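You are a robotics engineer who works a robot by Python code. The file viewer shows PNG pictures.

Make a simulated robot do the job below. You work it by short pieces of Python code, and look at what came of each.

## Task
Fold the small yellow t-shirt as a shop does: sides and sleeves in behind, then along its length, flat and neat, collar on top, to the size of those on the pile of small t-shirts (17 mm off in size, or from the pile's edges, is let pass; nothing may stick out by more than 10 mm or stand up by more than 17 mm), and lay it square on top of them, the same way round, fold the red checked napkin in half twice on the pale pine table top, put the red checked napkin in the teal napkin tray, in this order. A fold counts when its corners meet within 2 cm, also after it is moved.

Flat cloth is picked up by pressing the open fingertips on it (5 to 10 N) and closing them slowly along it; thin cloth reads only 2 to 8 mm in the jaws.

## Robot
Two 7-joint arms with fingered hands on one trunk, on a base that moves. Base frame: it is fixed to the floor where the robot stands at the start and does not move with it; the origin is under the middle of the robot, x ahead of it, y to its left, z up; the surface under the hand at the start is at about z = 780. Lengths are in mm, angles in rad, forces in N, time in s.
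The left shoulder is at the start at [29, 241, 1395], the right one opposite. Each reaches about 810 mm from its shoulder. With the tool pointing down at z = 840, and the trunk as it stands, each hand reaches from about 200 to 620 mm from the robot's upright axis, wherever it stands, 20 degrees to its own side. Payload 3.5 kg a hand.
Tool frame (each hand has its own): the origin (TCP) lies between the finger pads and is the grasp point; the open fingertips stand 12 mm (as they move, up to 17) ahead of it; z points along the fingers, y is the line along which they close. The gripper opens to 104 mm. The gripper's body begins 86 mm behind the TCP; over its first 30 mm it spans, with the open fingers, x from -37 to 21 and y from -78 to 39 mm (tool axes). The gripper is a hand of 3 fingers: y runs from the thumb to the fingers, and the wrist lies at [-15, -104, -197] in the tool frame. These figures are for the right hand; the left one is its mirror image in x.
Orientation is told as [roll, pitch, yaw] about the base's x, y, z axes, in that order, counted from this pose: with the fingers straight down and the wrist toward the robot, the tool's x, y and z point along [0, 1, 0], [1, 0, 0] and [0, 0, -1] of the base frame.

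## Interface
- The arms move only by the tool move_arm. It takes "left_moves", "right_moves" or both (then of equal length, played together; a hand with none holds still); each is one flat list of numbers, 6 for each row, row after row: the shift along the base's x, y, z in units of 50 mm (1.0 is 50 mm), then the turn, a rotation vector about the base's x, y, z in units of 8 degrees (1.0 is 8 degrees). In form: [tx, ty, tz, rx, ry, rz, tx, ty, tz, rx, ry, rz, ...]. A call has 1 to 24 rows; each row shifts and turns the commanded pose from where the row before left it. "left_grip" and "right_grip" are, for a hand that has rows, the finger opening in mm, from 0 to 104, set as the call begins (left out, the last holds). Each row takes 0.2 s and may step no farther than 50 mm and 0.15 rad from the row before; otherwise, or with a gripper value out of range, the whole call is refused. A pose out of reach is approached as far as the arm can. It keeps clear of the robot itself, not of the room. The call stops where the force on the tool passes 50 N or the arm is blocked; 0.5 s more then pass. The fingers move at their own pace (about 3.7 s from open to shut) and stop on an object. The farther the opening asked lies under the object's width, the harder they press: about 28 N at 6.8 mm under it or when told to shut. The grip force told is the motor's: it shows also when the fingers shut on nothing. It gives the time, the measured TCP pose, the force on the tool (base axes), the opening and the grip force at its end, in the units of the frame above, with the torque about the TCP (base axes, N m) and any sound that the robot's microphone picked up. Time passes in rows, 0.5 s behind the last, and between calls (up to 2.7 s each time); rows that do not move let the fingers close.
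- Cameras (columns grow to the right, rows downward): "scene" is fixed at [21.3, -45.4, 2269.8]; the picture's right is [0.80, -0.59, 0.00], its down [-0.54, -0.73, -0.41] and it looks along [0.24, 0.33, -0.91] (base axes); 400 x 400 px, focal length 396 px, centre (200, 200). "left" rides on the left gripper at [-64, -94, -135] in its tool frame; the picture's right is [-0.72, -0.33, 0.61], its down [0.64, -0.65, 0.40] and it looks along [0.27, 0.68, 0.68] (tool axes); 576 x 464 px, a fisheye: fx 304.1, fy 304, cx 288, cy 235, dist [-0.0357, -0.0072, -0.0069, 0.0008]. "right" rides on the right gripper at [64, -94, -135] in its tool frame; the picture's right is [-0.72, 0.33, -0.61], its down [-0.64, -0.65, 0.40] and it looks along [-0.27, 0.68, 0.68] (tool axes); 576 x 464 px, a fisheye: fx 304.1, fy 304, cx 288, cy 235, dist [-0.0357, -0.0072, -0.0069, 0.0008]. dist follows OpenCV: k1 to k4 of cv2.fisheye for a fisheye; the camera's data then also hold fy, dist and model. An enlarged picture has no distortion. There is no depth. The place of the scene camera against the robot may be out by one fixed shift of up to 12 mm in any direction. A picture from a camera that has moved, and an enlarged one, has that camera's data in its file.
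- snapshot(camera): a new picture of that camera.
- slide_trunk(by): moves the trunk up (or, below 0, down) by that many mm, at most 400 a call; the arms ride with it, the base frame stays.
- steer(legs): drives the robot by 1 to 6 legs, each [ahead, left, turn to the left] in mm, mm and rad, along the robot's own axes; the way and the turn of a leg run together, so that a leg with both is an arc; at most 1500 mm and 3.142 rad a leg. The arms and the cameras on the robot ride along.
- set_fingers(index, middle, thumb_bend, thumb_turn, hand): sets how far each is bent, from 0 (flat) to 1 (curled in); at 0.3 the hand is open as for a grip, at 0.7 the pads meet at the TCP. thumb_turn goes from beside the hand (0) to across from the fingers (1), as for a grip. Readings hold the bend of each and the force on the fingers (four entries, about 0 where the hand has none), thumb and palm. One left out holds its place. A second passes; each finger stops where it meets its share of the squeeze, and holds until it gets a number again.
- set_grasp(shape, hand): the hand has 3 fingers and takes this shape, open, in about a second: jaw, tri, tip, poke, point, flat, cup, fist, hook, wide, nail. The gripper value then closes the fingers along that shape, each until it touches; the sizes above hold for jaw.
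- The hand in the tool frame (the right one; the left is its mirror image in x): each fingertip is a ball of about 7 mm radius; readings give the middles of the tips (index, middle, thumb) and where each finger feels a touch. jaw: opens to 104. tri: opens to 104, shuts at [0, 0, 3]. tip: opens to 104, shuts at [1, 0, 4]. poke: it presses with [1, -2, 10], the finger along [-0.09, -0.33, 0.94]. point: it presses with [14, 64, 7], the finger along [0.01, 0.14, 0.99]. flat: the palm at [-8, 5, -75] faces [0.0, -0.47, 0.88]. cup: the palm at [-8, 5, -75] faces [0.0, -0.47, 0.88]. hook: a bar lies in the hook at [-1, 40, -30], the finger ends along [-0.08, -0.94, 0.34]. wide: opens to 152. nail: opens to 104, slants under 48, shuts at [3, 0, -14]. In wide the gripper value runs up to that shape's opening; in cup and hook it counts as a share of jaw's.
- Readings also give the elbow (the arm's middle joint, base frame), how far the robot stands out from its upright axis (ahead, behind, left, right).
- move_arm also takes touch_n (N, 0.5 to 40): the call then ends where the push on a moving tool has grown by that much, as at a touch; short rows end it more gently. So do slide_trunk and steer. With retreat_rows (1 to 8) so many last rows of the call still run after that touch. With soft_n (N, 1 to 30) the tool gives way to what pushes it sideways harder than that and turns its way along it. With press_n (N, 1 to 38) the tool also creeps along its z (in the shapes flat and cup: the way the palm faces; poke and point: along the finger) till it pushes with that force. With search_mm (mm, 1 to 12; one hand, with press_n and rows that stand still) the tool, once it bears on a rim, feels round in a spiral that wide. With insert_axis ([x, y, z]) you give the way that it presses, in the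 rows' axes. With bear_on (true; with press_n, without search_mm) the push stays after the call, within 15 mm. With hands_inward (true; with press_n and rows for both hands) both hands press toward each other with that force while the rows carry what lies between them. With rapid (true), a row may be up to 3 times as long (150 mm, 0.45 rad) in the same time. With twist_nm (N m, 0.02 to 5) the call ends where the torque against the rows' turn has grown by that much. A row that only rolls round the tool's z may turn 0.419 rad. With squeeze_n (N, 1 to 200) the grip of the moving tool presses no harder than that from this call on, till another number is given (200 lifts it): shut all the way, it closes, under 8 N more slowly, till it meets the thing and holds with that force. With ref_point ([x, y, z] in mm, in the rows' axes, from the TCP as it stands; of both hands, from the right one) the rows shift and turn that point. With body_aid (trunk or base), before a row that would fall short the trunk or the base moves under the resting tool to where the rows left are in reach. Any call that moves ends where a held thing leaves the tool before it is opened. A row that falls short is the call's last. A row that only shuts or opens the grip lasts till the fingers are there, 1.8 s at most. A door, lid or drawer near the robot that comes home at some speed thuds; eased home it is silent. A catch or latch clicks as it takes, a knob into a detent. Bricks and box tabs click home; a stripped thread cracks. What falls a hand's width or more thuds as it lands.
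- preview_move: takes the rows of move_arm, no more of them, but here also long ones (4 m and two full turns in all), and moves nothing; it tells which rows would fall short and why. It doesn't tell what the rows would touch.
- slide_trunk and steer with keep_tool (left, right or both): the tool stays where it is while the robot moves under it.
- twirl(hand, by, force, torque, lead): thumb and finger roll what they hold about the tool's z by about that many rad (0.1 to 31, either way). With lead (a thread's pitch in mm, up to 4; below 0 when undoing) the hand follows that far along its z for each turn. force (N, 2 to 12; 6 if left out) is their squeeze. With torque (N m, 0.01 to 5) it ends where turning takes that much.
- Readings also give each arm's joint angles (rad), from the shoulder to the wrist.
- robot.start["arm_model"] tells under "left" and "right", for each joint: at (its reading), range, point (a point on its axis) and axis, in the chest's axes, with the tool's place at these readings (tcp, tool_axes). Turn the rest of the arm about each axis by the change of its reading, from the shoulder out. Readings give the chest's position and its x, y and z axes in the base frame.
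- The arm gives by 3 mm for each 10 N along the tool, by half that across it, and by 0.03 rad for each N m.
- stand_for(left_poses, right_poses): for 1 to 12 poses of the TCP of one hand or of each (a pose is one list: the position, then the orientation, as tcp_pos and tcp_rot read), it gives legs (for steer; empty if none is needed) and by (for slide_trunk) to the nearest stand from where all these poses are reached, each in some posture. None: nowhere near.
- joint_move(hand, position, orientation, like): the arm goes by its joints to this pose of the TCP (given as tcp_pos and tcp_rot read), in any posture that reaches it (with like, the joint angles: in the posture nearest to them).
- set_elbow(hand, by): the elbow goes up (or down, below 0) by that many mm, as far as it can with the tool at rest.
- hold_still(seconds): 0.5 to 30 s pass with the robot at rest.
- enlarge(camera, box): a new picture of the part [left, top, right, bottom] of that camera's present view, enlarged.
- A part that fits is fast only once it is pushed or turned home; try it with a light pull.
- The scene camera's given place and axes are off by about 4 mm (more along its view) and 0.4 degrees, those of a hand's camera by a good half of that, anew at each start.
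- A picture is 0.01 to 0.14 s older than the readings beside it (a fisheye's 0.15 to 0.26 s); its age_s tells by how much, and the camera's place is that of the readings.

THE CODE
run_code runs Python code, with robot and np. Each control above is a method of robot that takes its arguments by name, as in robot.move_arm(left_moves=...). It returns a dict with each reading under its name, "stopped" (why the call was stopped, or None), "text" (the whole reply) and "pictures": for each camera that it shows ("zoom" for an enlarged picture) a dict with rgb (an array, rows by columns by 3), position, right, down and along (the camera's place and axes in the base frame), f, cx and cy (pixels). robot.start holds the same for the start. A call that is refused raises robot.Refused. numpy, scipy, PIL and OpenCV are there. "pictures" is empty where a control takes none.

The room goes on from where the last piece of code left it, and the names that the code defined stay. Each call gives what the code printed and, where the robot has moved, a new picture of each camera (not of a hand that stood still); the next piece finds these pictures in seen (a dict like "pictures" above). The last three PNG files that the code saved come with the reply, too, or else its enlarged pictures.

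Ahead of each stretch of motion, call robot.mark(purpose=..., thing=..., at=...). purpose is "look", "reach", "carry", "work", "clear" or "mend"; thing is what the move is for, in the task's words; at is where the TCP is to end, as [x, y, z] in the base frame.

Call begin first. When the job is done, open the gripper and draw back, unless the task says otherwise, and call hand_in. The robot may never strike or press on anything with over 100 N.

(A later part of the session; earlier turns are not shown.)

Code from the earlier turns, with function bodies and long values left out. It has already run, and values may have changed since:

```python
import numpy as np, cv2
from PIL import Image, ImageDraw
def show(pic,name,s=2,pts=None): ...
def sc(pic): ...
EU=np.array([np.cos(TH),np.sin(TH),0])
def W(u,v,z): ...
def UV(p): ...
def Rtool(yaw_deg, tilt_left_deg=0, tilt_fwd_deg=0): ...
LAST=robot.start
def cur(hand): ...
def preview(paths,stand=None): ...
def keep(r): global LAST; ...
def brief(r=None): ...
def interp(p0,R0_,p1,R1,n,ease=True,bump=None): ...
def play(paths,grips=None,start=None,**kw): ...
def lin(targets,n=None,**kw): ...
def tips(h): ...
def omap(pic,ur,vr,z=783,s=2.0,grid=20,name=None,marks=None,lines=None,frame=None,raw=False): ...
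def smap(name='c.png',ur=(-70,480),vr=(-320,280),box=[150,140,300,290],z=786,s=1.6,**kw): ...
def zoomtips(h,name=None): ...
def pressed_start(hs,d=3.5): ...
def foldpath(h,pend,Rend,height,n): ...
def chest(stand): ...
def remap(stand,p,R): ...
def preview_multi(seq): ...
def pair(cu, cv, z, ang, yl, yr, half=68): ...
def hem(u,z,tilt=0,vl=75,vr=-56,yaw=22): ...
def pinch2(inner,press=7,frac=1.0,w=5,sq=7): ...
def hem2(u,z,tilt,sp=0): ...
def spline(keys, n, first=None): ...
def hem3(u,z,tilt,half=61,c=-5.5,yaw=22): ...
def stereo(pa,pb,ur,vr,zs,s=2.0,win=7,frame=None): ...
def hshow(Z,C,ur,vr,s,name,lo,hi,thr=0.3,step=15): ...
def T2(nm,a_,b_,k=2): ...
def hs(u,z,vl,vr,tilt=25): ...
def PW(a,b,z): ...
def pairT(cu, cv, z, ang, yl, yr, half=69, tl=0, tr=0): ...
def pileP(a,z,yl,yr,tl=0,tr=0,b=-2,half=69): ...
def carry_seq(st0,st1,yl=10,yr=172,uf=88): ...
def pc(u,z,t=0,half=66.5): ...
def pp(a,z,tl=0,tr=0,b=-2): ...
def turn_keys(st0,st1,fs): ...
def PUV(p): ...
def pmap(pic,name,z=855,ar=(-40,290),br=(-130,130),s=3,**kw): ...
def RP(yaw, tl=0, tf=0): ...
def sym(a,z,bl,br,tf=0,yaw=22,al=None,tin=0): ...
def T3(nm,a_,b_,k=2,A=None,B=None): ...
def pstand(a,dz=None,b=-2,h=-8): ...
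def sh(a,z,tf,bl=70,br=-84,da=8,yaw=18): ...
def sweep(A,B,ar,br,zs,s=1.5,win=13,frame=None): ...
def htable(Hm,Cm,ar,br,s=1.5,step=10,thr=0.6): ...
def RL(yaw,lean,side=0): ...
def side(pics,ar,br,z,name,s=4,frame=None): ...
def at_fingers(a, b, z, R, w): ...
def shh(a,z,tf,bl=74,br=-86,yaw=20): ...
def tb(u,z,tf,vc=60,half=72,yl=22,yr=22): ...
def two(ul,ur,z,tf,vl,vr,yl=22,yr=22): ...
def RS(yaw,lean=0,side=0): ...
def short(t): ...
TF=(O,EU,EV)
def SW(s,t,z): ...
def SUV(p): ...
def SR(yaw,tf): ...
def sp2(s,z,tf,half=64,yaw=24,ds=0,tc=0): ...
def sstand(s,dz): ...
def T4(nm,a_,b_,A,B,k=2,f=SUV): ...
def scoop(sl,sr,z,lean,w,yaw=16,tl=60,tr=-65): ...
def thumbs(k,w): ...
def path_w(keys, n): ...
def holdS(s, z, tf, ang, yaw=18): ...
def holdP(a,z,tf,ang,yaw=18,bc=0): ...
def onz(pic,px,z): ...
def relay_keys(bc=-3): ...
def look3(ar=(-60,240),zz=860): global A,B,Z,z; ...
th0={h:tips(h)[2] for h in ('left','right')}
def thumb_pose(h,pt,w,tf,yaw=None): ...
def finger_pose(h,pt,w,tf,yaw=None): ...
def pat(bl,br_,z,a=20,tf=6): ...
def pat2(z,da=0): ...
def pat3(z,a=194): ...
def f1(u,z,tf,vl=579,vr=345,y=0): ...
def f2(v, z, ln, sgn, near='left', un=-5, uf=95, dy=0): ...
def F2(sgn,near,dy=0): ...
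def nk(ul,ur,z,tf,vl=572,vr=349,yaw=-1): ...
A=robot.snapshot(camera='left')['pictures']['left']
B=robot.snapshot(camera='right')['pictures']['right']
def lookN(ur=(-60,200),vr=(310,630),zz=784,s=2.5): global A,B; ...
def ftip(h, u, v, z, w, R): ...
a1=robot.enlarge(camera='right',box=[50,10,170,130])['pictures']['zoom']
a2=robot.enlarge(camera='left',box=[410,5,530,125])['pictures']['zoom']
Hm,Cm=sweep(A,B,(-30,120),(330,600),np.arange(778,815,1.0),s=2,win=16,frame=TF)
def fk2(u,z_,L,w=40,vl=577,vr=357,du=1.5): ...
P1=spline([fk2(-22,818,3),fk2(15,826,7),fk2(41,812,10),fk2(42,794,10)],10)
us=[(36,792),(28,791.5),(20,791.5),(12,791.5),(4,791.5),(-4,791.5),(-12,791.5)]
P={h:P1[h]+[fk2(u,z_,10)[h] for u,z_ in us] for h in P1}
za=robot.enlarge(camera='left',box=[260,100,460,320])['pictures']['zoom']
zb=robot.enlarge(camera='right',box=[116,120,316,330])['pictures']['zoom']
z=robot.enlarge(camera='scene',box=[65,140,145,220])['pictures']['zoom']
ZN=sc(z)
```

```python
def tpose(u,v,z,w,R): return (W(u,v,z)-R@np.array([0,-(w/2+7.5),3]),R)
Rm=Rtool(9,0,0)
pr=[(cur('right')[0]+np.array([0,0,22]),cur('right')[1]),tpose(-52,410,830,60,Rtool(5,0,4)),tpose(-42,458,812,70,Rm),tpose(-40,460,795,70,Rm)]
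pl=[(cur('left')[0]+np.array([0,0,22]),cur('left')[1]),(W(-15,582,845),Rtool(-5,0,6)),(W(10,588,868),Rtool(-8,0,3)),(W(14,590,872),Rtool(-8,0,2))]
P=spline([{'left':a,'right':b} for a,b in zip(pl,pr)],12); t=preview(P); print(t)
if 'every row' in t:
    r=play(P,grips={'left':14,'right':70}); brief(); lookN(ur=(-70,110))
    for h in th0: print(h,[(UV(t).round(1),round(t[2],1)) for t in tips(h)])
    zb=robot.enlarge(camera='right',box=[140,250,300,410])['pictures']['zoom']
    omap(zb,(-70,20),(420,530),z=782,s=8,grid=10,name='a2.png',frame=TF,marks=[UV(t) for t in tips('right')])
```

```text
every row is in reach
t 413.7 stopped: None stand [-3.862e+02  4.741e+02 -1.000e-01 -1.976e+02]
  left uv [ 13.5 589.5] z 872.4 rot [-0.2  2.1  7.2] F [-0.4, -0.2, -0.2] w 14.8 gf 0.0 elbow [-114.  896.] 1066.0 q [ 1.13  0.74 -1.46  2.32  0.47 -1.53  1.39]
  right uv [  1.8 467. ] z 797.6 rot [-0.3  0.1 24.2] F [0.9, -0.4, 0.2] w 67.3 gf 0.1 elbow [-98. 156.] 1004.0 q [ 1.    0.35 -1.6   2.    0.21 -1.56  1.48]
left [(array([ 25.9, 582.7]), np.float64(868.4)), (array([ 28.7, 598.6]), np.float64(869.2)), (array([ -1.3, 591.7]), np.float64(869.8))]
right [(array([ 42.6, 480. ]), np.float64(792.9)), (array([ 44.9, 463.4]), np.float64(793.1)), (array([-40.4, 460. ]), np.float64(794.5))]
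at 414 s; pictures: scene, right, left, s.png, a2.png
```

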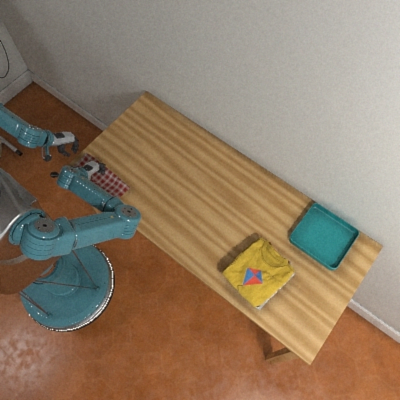

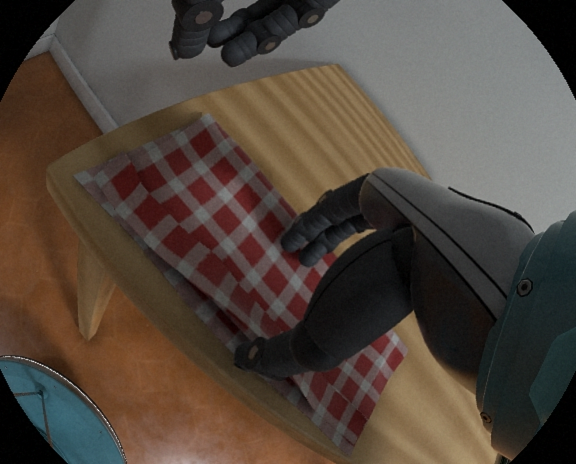

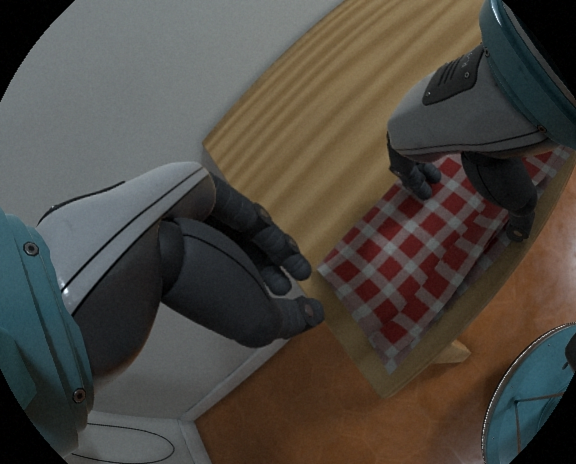

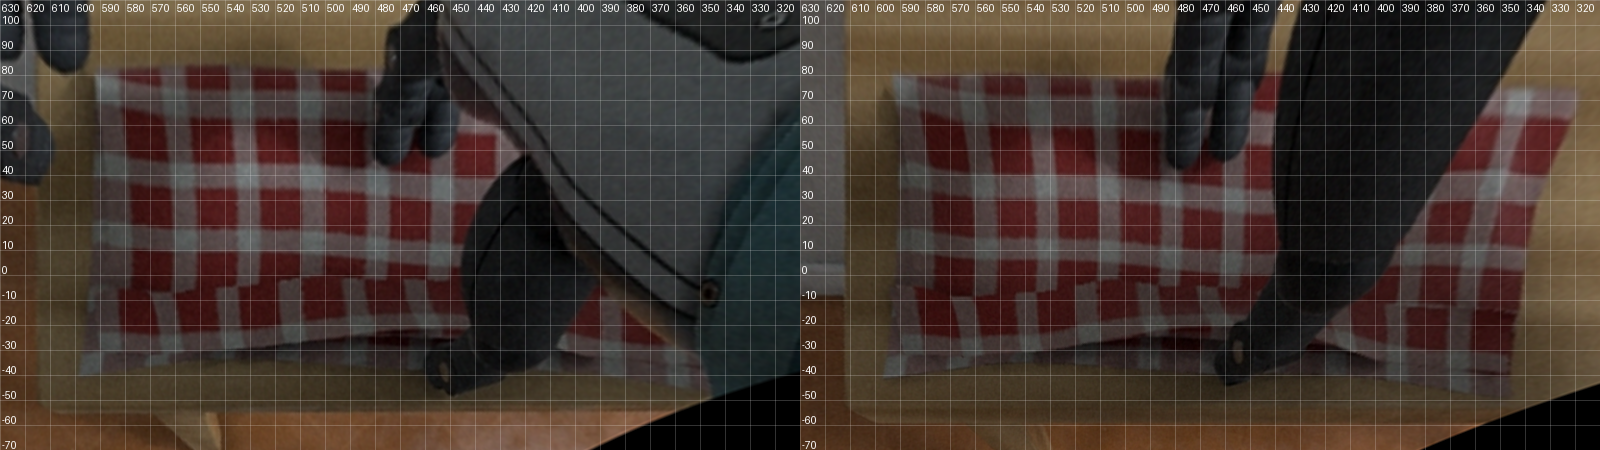

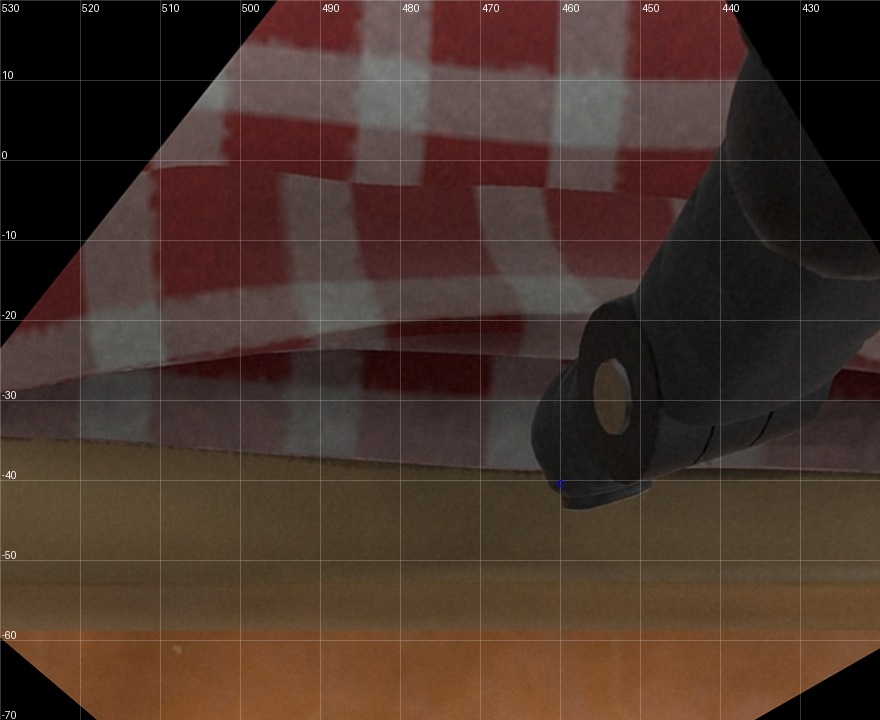

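```python
Rm=Rtool(9,0,-2)
P={'right':interp(*cur('right'),*tpose(-35,460.5,790,70,Rm),3)}
r=play(P)
r=keep(robot.move_arm(right_moves=[0]*24,press_n=4.5)); brief()
print([(UV(t).round(1),round(t[2],1)) for t in tips('right')],LAST['right_finger forces'])
def spread(hs,w1,sgn,press=4.5):
    # open the jaws to w1; sgn=+1: the thumb stays, -1: the fingers stay
    kw={}; n=int(np.ceil(max(w1-LAST[h+'_gripper_width'] for h in hs)/5.6))+1
    for h in hs:
        p,R=cur(h); d=R[:,1].copy(); d[2]=0; d/=np.linalg.norm(d); tot=(w1-LAST[h+'_gripper_width'])/2; rows=[]
        for i in range(n):
            st=min(2.8,tot); tot-=st; rows+=list(sgn*d*st/50)+[0,0,0]
        kw[h+'_moves']=[float(x) for x in rows]; kw[h+'_grip']=w1
    return keep(robot.move_arm(press_n=press,**kw))
r=spread(['right'],LAST['right_gripper_width']+21,+1); brief(); lookN(ur=(-70,120))
print([(UV(t).round(1),round(t[2],1)) for t in tips('right')],LAST['right_finger forces'])
```

```text
t 415.8 stopped: None stand [-3.861e+02  4.741e+02 -1.000e-01 -1.976e+02]
  left uv [ 13.3 589.6] z 871.9 rot [-0.2  2.2  7.2] F [-0.3, 0.0, -0.3] w 14.8 gf 0.0 elbow [-114.  896.] 1066.0 q [ 1.13  0.74 -1.46  2.32  0.47 -1.53  1.39]
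  right uv [  7.4 467.8] z 793.1 rot [-0.2 -1.6 24.2] F [0.9, -0.6, 4.1] w 71.9 gf 3.7 elbow [-100.  157.] 1002.0 q [ 0.99  0.35 -1.61  1.98  0.17 -1.53  1.49]
[(array([ 48.4, 480.9]), np.float64(789.7)), (array([ 50.6, 464.3]), np.float64(789.8)), (array([-33.8, 459.6]), np.float64(789.2))] [0.0, 0.0, 0.1, 0.0, 0.1, 0.0]
t 417.3 stopped: None stand [-3.862e+02  4.741e+02 -1.000e-01 -1.976e+02]
  left uv [ 13.3 589.6] z 872.2 rot [-0.2  2.2  7.2] F [-0.3, 0.0, -0.1] w 14.8 gf 0.2 elbow [-114.  896.] 1066.0 q [ 1.13  0.74 -1.46  2.32  0.47 -1.53  1.39]
  right uv [ 16.9 469.2] z 793.3 rot [-0.2 -1.5 24.3] F [-1.2, -1.6, 5.8] w 91.1 gf 3.7 elbow [-98. 159.] 1004.0 q [ 1.    0.34 -1.6   1.96  0.19 -1.51  1.47]
[(array([ 64. , 482.2]), np.float64(788.9)), (array([ 66.4, 465.8]), np.float64(789.9)), (array([-29.5, 460.6]), np.float64(787.4))] [0.1, 0.1, 0.0, 0.0, 0.4, 0.0]
at 417 s; pictures: scene, right, s.png
```

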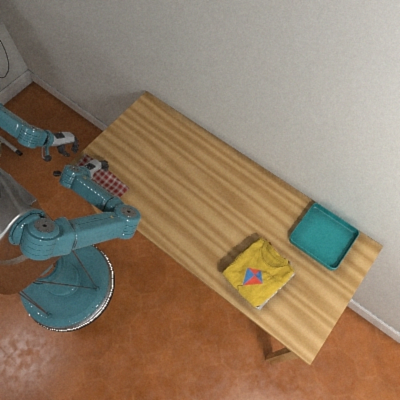

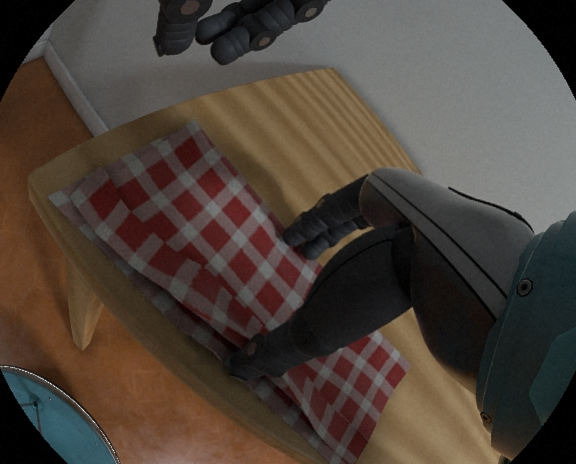

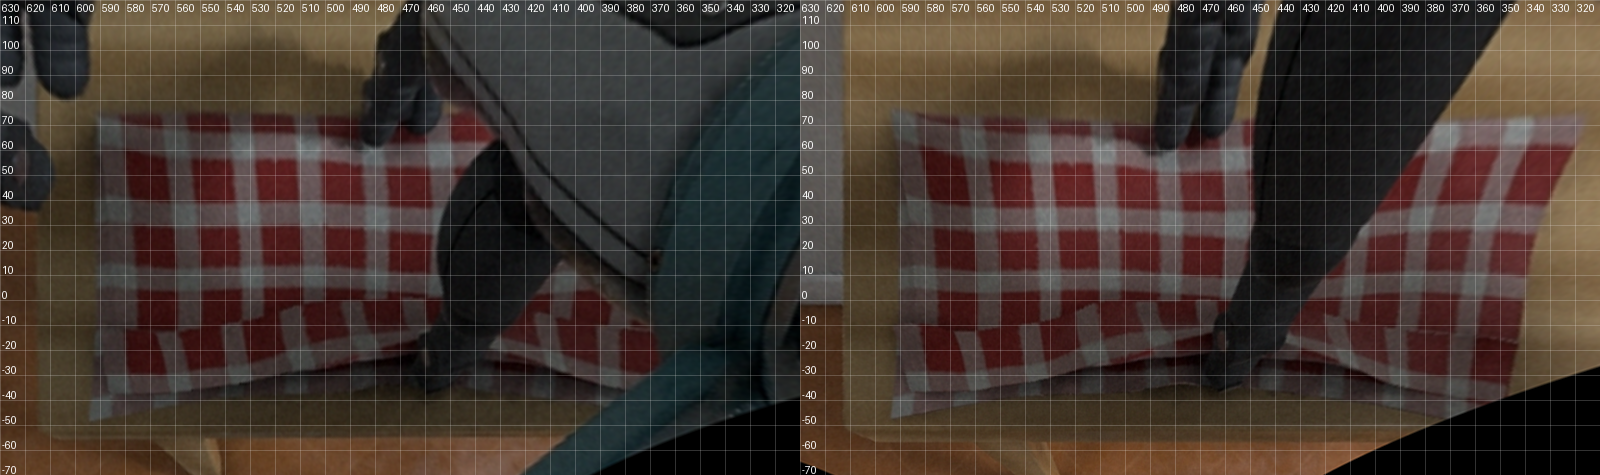

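```python
zb=robot.enlarge(camera='right',box=[190,290,300,400])['pictures']['zoom']; Image.fromarray(zb['rgb']).resize((900,900),Image.LANCZOS).save('a1.png')
za=robot.enlarge(camera='left',box=[400,160,530,290])['pictures']['zoom']; Image.fromarray(za['rgb']).resize((900,900),Image.LANCZOS).save('a2.png')
zc=robot.enlarge(camera='right',box=[250,190,350,290])['pictures']['zoom']; Image.fromarray(zc['rgb']).resize((900,900),Image.LANCZOS).save('a3.png')
print({k:v for k,v in LAST.items() if k.startswith('right') and ('torque' in k or 'touch' in k or 'bend' in k or 'force' in k)})
print(LAST['text'][:1500])
```

```text
{'right_contact_force': [-1.2, -1.6, 5.8], 'right_grip_force': 3.7, 'right_bend': [0.37, 0.38, 0.34, 0.99], 'right_finger forces': [0.1, 0.1, 0.0, 0.0, 0.4, 0.0], 'right_touch': [None, None, [-0.3, -46.3, 11.5]]}
clock: 417.3
left_tcp_pos: [117.2, 940.2, 872.2]
left_tcp_rot: [-0.004, 0.038, 0.126]
left_contact_force: [-0.3, 0.0, -0.1]
left_moment: [-0.01, -0.08, -0.02]
left_gripper_width: 14.8
left_grip_force: 0.2
left_shape: jaw
left_bend: [0.65, 0.65, 0.64, 1.0]
left_finger forces: [0.0, 0.0, 0.0, 0.0, 0.0, 0.0]
left_fingertips: [[-5.1, 13.3, 3.5], [11.1, 13.9, 2.6], [0.1, -14.9, 3.2]]
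left_joint angles: [1.126, 0.744, -1.457, 2.321, 0.469, -1.532, 1.389]
left_elbow: [-86.0, 1203.0, 1066.0]
right_tcp_pos: [152.1, 824.9, 793.3]
right_tcp_rot: [-0.003, -0.026, 0.424]
right_contact_force: [-1.2, -1.6, 5.8]
right_moment: [-0.02, 0.3, 0.06]
right_gripper_width: 91.1
right_grip_force: 3.7
right_shape: jaw
right_bend: [0.37, 0.38, 0.34, 0.99]
right_finger forces: [0.1, 0.1, 0.0, 0.0, 0.4, 0.0]
right_fingertips: [[5.3, 48.4, 5.6], [-11.2, 48.2, 4.7], [-1.1, -47.3, 4.7]]
right_touch: [-, -, [-0.3, -46.3, 11.5]]
right_joint angles: [0.998, 0.342, -1.597, 1.955, 0.187, -1.51, 1.473]
right_elbow: [122.0, 495.0, 1004.0]
right joints allow a turn about the tool's z of: [0.524, -1.222]
trunk travel left (down, up): [-292.0, 463.0]
robot x, y, heading: [-238.4, 724.6, 0.261]
stands out: [480.0, 240.0, 490.0, 370.0]
chest position: [-193.7, 735.9, 1198.0]
chest axes: [[0.9576, 0.2555, -0.1334], [-0.2578, 0.9662, 0.0], [0.1289, 0.0344, 0.9911]]
at 417 s; pictures: a1.png, a2.png, a3.png
```

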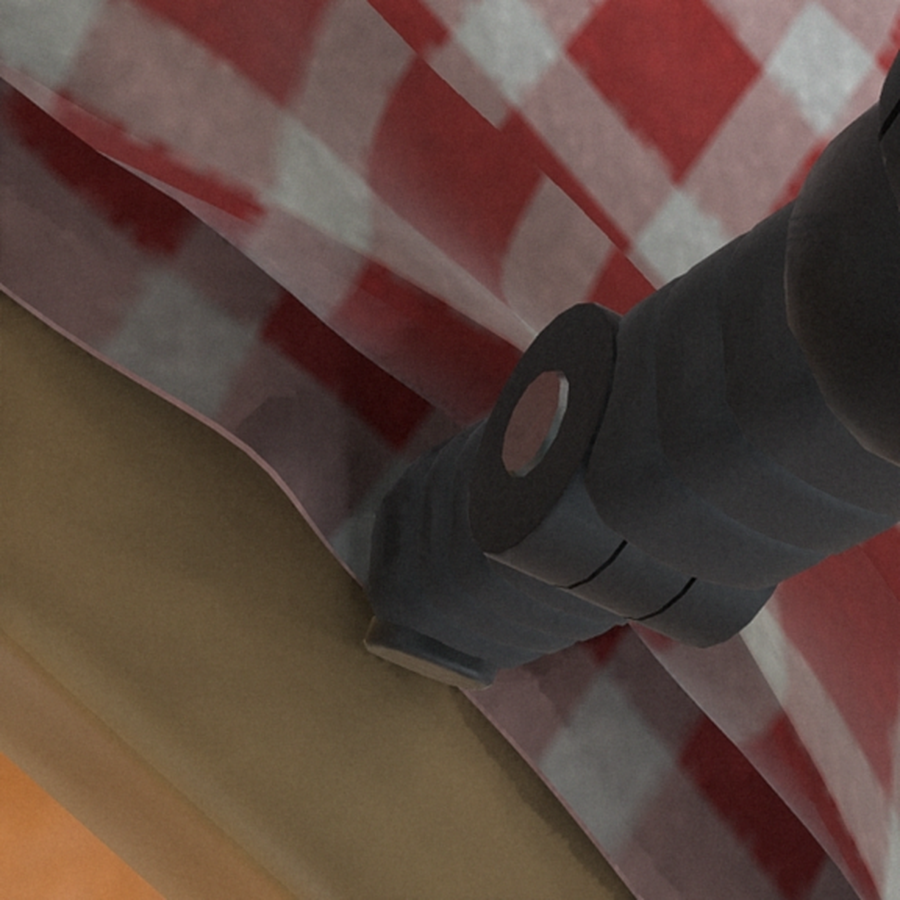

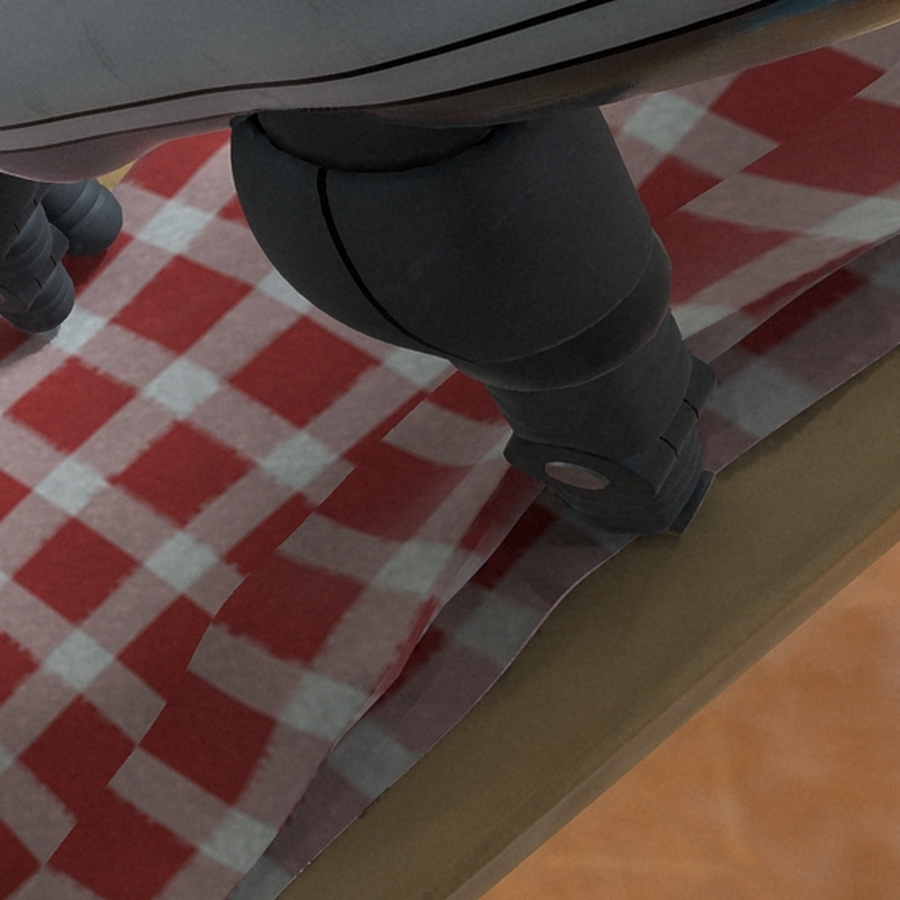

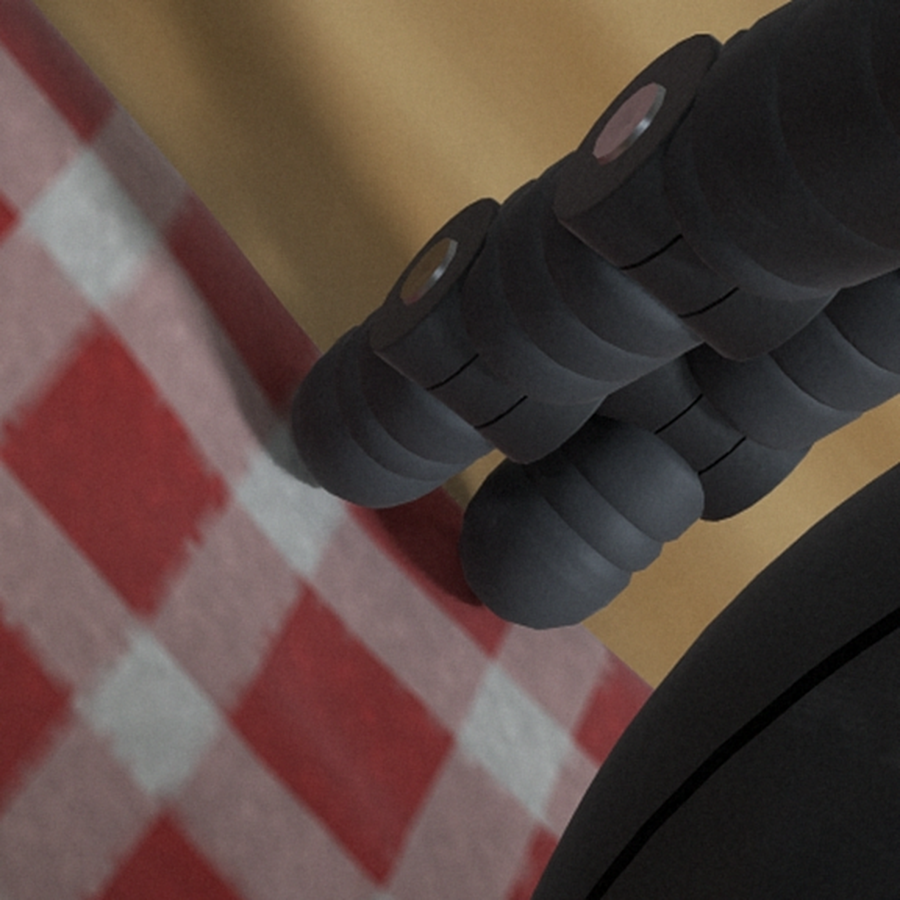

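```python
tp=tips('right')[2].copy(); tu=UV(tp)
def tposeT(w,L,dz=0): 
    R=Rtool(9,0,L); return (tp+np.array([0,0,dz])-R@np.array([-1,-(w/2+2+ (91-w)*0.08),4.7]),R)
P={'right':[tposeT(86,-3,0.5),tposeT(80,-3.3,0.5),tposeT(75,-2.8,0.5),tposeT(73,-1.3,0.5),tposeT(73,0.2,0.5)]}
r=play(P,grips={'right':72})
r=keep(robot.move_arm(right_moves=[0]*18,press_n=5)); brief()
print([(UV(t).round(1),round(t[2],1)) for t in tips('right')],LAST['right_moment'],LAST['right_touch'])
```

```text
t 420.1 stopped: None stand [-3.861e+02  4.741e+02 -1.000e-01 -1.977e+02]
  left uv [ 13.4 589.6] z 872.1 rot [-0.2  2.2  7.2] F [-0.1, 0.0, -0.1] w 14.8 gf 0.0 elbow [-114.  896.] 1066.0 q [ 1.13  0.74 -1.46  2.32  0.47 -1.53  1.39]
  right uv [ 10.2 468.1] z 792.8 rot [ 0.1 -0.1 24.1] F [0.3, -0.2, 2.7] w 67.4 gf 6.5 elbow [-100.  157.] 1002.0 q [ 0.99  0.35 -1.58  1.97  0.2  -1.52  1.47]
Traceback (most recent call last):
  File "code193", line 7, in <module>
    print([(UV(t).round(1),round(t[2],1)) for t in tips('right')],LAST['right_moment'],LAST['right_touch'])
                                                                                       ~~~~^^^^^^^^^^^^^^^
KeyError: 'right_touch'
at 420 s; pictures: scene, right
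```

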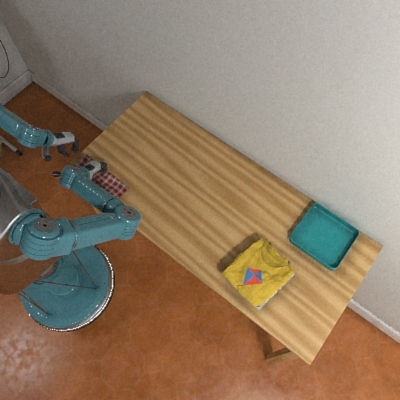

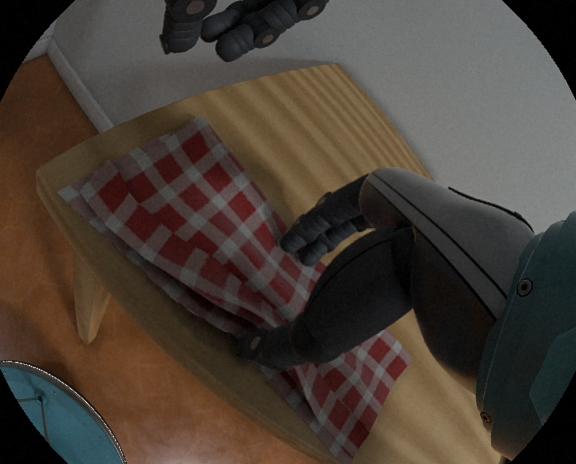

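```python
print([(UV(t).round(1),round(t[2],1)) for t in tips('right')],LAST['right_moment'],LAST.get('right_touch'))
lookN(ur=(-70,120),s=3)
za=robot.enlarge(camera='left',box=[380,140,540,300])['pictures']['zoom']; Image.fromarray(za['rgb']).resize((900,900),Image.LANCZOS).save('a2.png')
```

```text
[(array([ 49.9, 480.5]), np.float64(788.0)), (array([ 53.6, 463.6]), np.float64(790.3)), (array([-25. , 462.2]), np.float64(788.9))] [-0.02, 0.15, 0.03] None
at 421 s; pictures: s.png, a2.png
```

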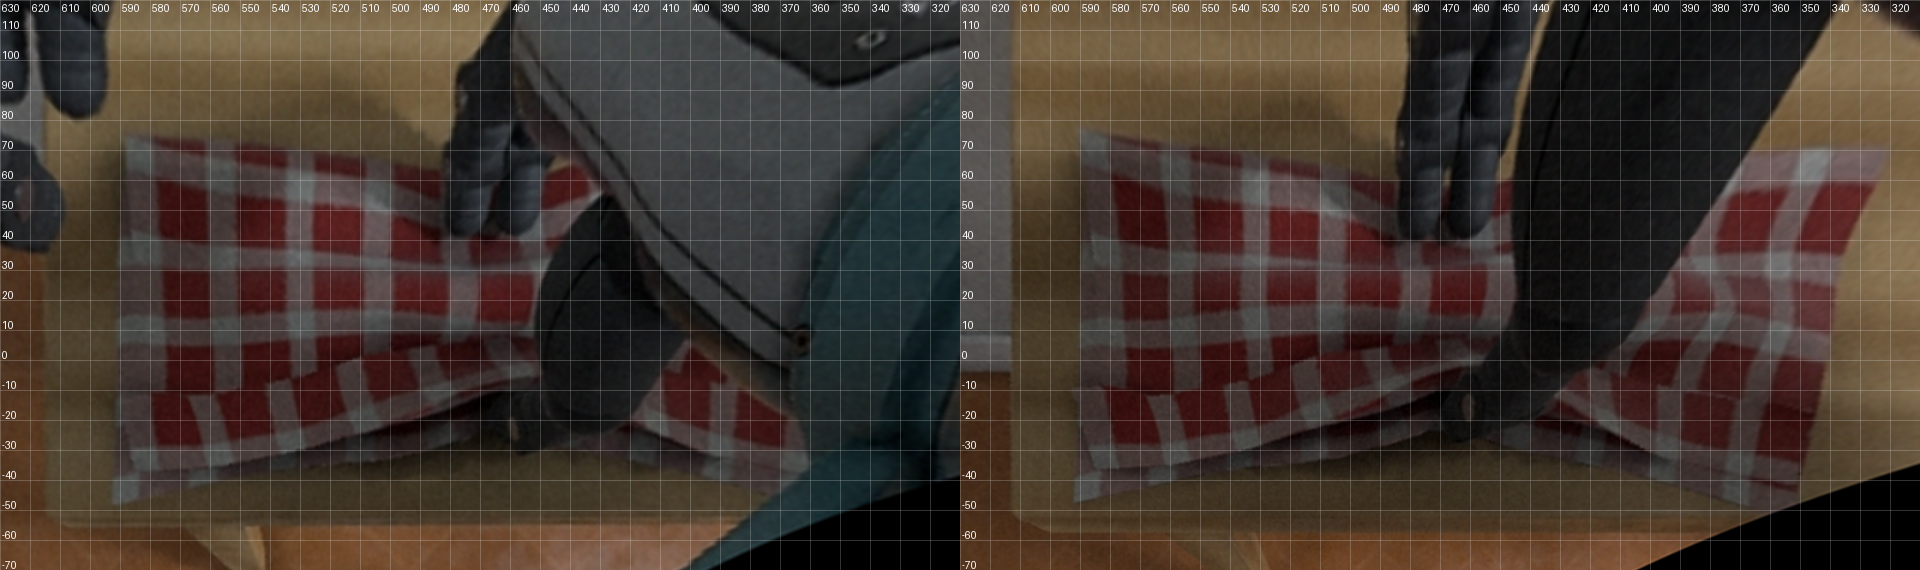

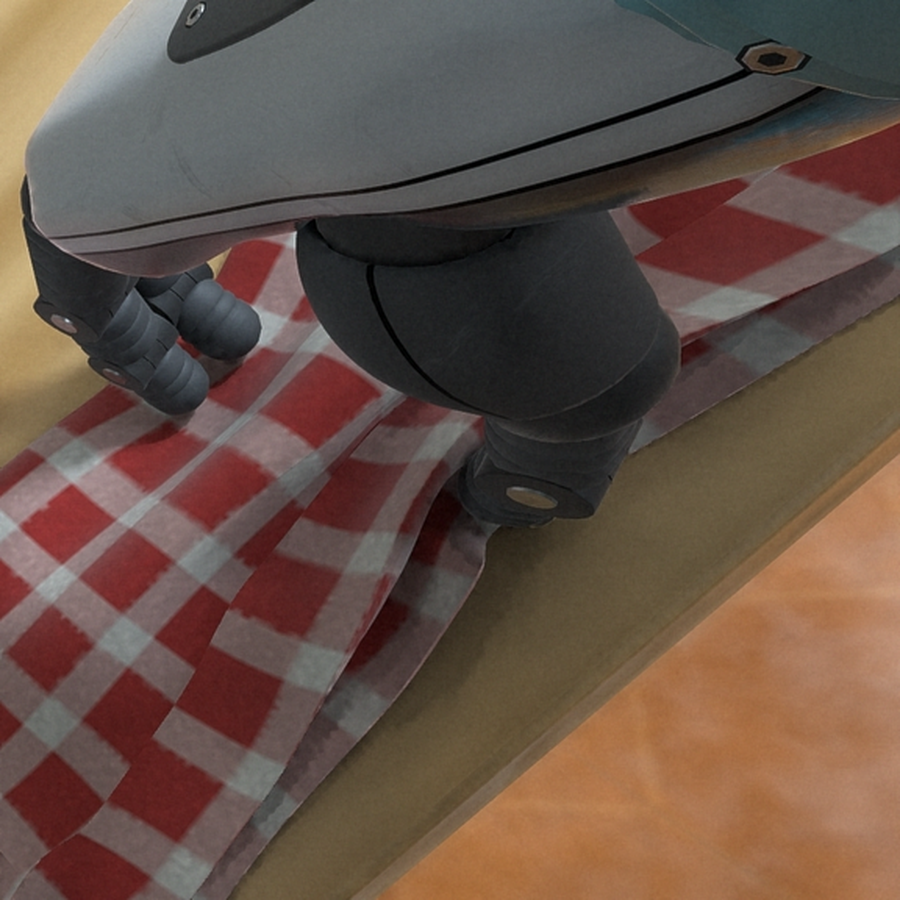

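```python
d=cur('right')[1][:,1].copy(); d[2]=0; d/=np.linalg.norm(d)
rows=[]
for i in range(7): rows+=list(d*0.6/50)+[0,0,0]
r=keep(robot.move_arm(right_moves=[float(x) for x in rows],right_grip=100,left_moves=[0]*42,left_grip=60)); brief()
print([(UV(t).round(1),round(t[2],1)) for t in tips('right')],LAST['right_moment'],LAST.get('right_touch'))
lookN(ur=(-70,120),s=3)
```

```text
t 423.6 stopped: None stand [-3.861e+02  4.741e+02 -1.000e-01 -1.976e+02]
  left uv [ 13.3 589.6] z 872.1 rot [-0.2  2.2  7.2] F [-0.4, 0.0, -0.3] w 58.4 gf 0.0 elbow [-114.  896.] 1066.0 q [ 1.13  0.74 -1.46  2.32  0.47 -1.53  1.39]
  right uv [ 14.2 468.2] z 791.7 rot [ 0.  -0.5 24.1] F [0.0, -0.6, 2.6] w 93.4 gf 0.1 elbow [-100.  157.] 1002.0 q [ 0.99  0.34 -1.58  1.96  0.2  -1.51  1.46]
[(array([ 69.5, 482.8]), np.float64(789.5)), (array([ 71.5, 465.8]), np.float64(787.9)), (array([-43.3, 459.3]), np.float64(788.7))] [0.08, -0.12, 0.03] None
at 424 s; pictures: scene, right, left, s.png
```

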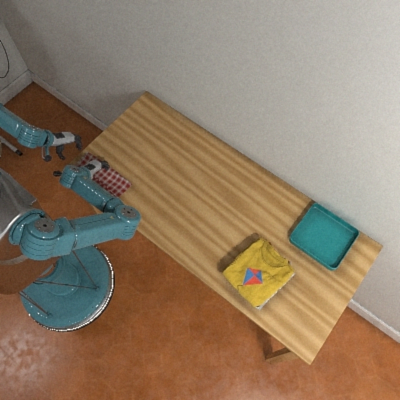

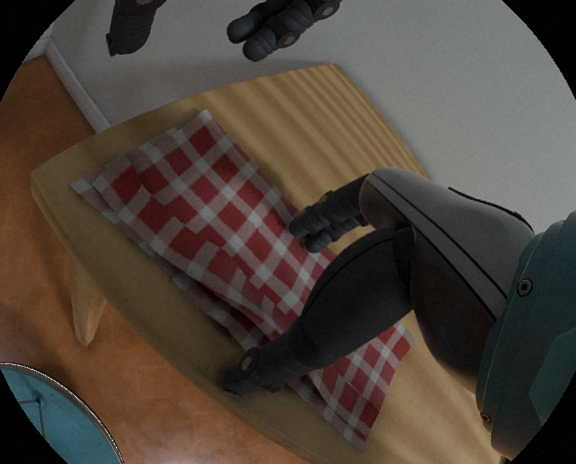

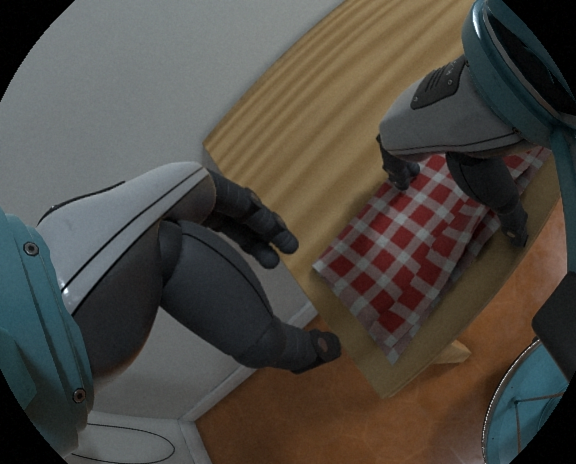

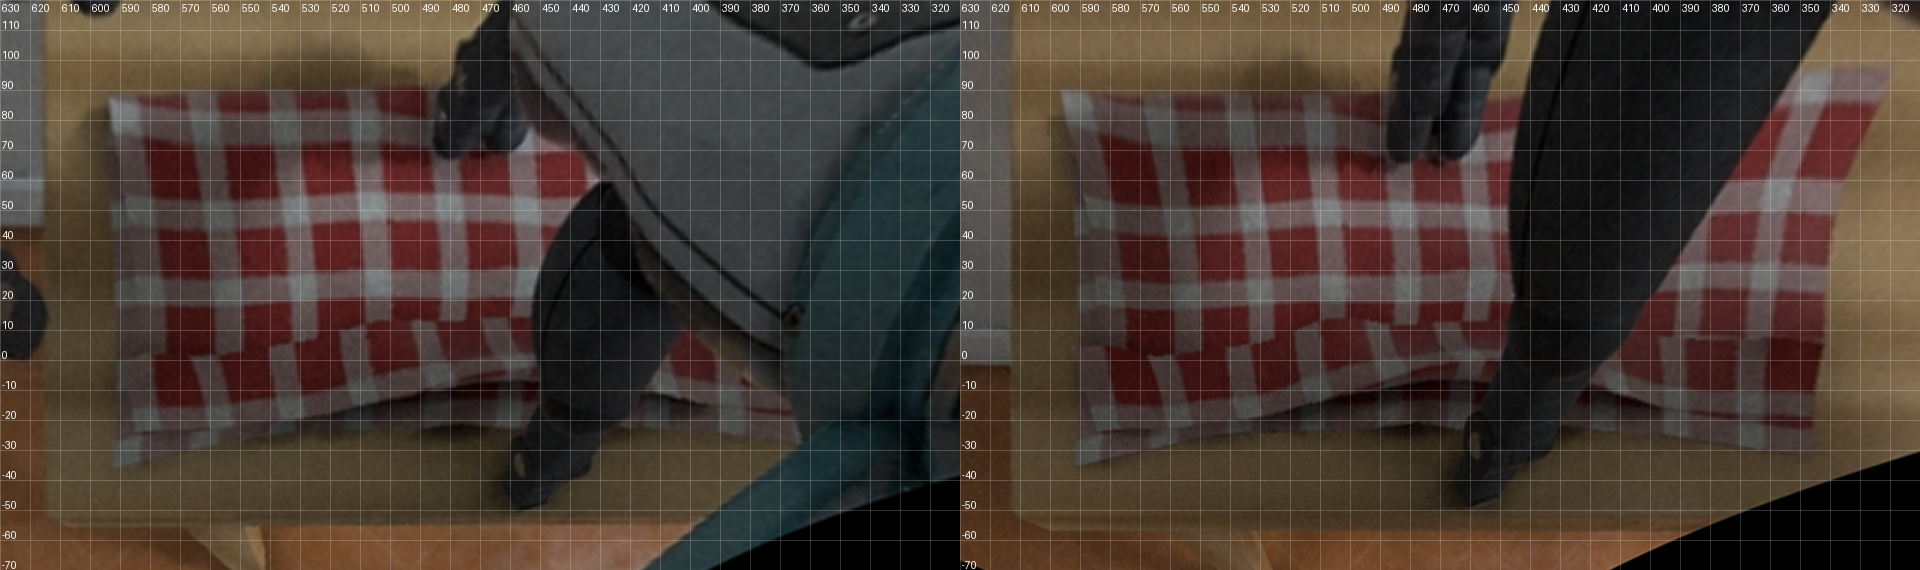

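```python
p,R=cur('right')
P={'right':[(p+EU*d,R) for d in (4,10,17,23,26)]}
r=play(P); lookN(ur=(-60,130),s=3); brief()
```

```text
t 425.9 stopped: None stand [-3.861e+02  4.741e+02 -1.000e-01 -1.976e+02]
  left uv [ 13.3 589.6] z 872.1 rot [-0.2  2.2  7.2] F [-0.3, -0.1, -0.2] w 58.4 gf 0.0 elbow [-114.  896.] 1066.0 q [ 1.13  0.74 -1.46  2.32  0.47 -1.53  1.39]
  right uv [ 39.7 468.1] z 791.8 rot [ 0.  -0.5 24. ] F [-0.5, -0.4, 2.4] w 94.1 gf 0.1 elbow [-95. 160.] 1007.0 q [ 1.01  0.34 -1.55  1.88  0.24 -1.45  1.42]
at 426 s; pictures: scene, right, s.png
```

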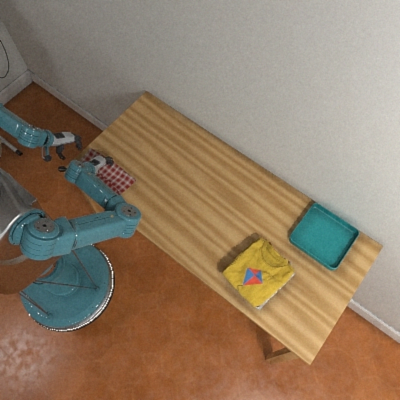

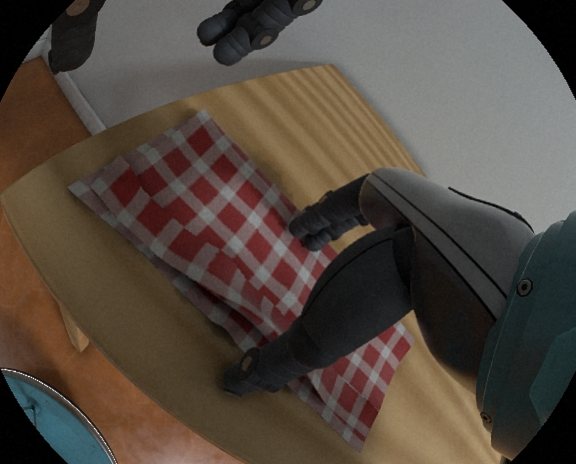

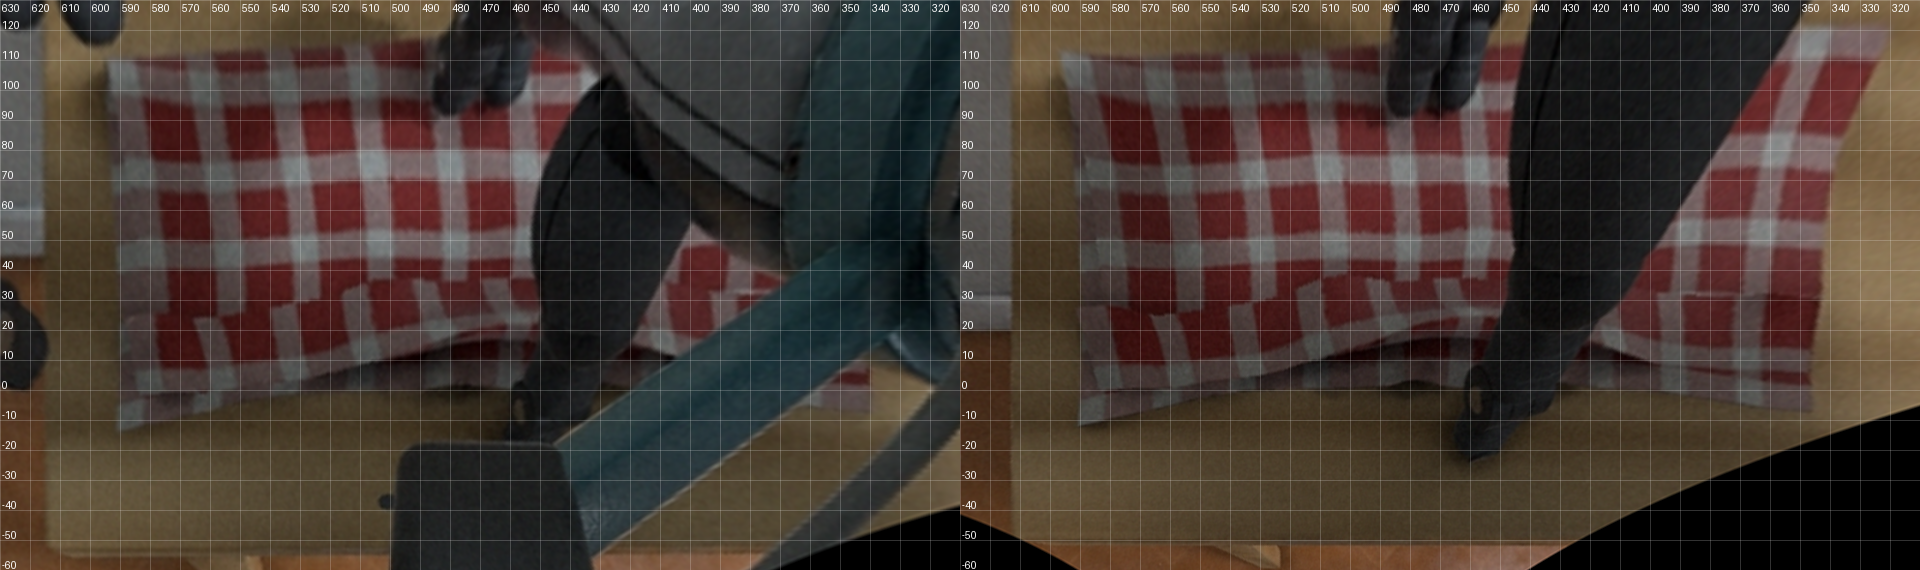

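```python
RLc,RRc=Rtool(-5,0,0.5),Rtool(4,0,0.5)
pr=[(cur('right')[0]+np.array([0,0,24]),cur('right')[1]),tpose(-14,400,832,72,Rtool(6,0,0)),tpose(-6,354,815,62,RRc),tpose(-5,353,797,62,RRc)]
pl=[(cur('left')[0]+np.array([3,0,-8]),cur('left')[1]),tpose(-14,586,838,62,Rtool(-6,0,1)),tpose(-11,583,815,62,RLc),tpose(-10,583,797,62,RLc)]
P=spline([{'left':a,'right':b} for a,b in zip(pl,pr)],11); t=preview(P); print(t)
if 'every row' in t:
    r=play(P,grips={'left':62,'right':62}); brief(); lookN(ur=(-50,130),s=2.5)
    for h in th0: print(h,[(UV(t).round(1),round(t[2],1)) for t in tips(h)])
    za=robot.enlarge(camera='left',box=[270,260,430,420])['pictures']['zoom']; zb=robot.enlarge(camera='right',box=[146,260,306,420])['pictures']['zoom']
    Ia=omap(za,(-35,45),(540,610),z=782,s=8,grid=10,frame=TF,marks=[UV(t) for t in tips('left')]); Ib=omap(zb,(-35,45),(325,395),z=782,s=8,grid=10,frame=TF,marks=[UV(t) for t in tips('right')])
    I=Image.new('RGB',(1120,640)); I.paste(Ia,(0,0)); I.paste(Ib,(560,0)); I.save('c.png')
```

```text
every row is in reach
t 428.4 stopped: None stand [-3.861e+02  4.741e+02 -1.000e-01 -1.981e+02]
  left uv [ 28.7 580. ] z 799.4 rot [ 0.1  0.4 10.1] F [0.1, -0.1, 0.4] w 61.1 gf 0.0 elbow [-122.  877.] 1032.0 q [ 1.01  0.67 -1.55  2.12  0.26 -1.41  1.46]
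  right uv [ 33.9 355.3] z 798.4 rot [ 0.1  0.7 19.2] F [0.7, -0.2, -0.1] w 61.9 gf 0.1 elbow [-131.   62.] 1031.0 q [ 0.98  0.69 -1.5   2.11  0.27 -1.39  1.42]
left [(array([ 66. , 570.9]), np.float64(795.0)), (array([ 66.8, 587.4]), np.float64(796.1)), (array([ -8.9, 583.1]), np.float64(796.1))]
right [(array([ 71.5, 363.6]), np.float64(793.8)), (array([ 72.3, 346.8]), np.float64(793.8)), (array([ -5.1, 352. ]), np.float64(795.3))]
at 428 s; pictures: scene, right, left, s.png, c.png
```

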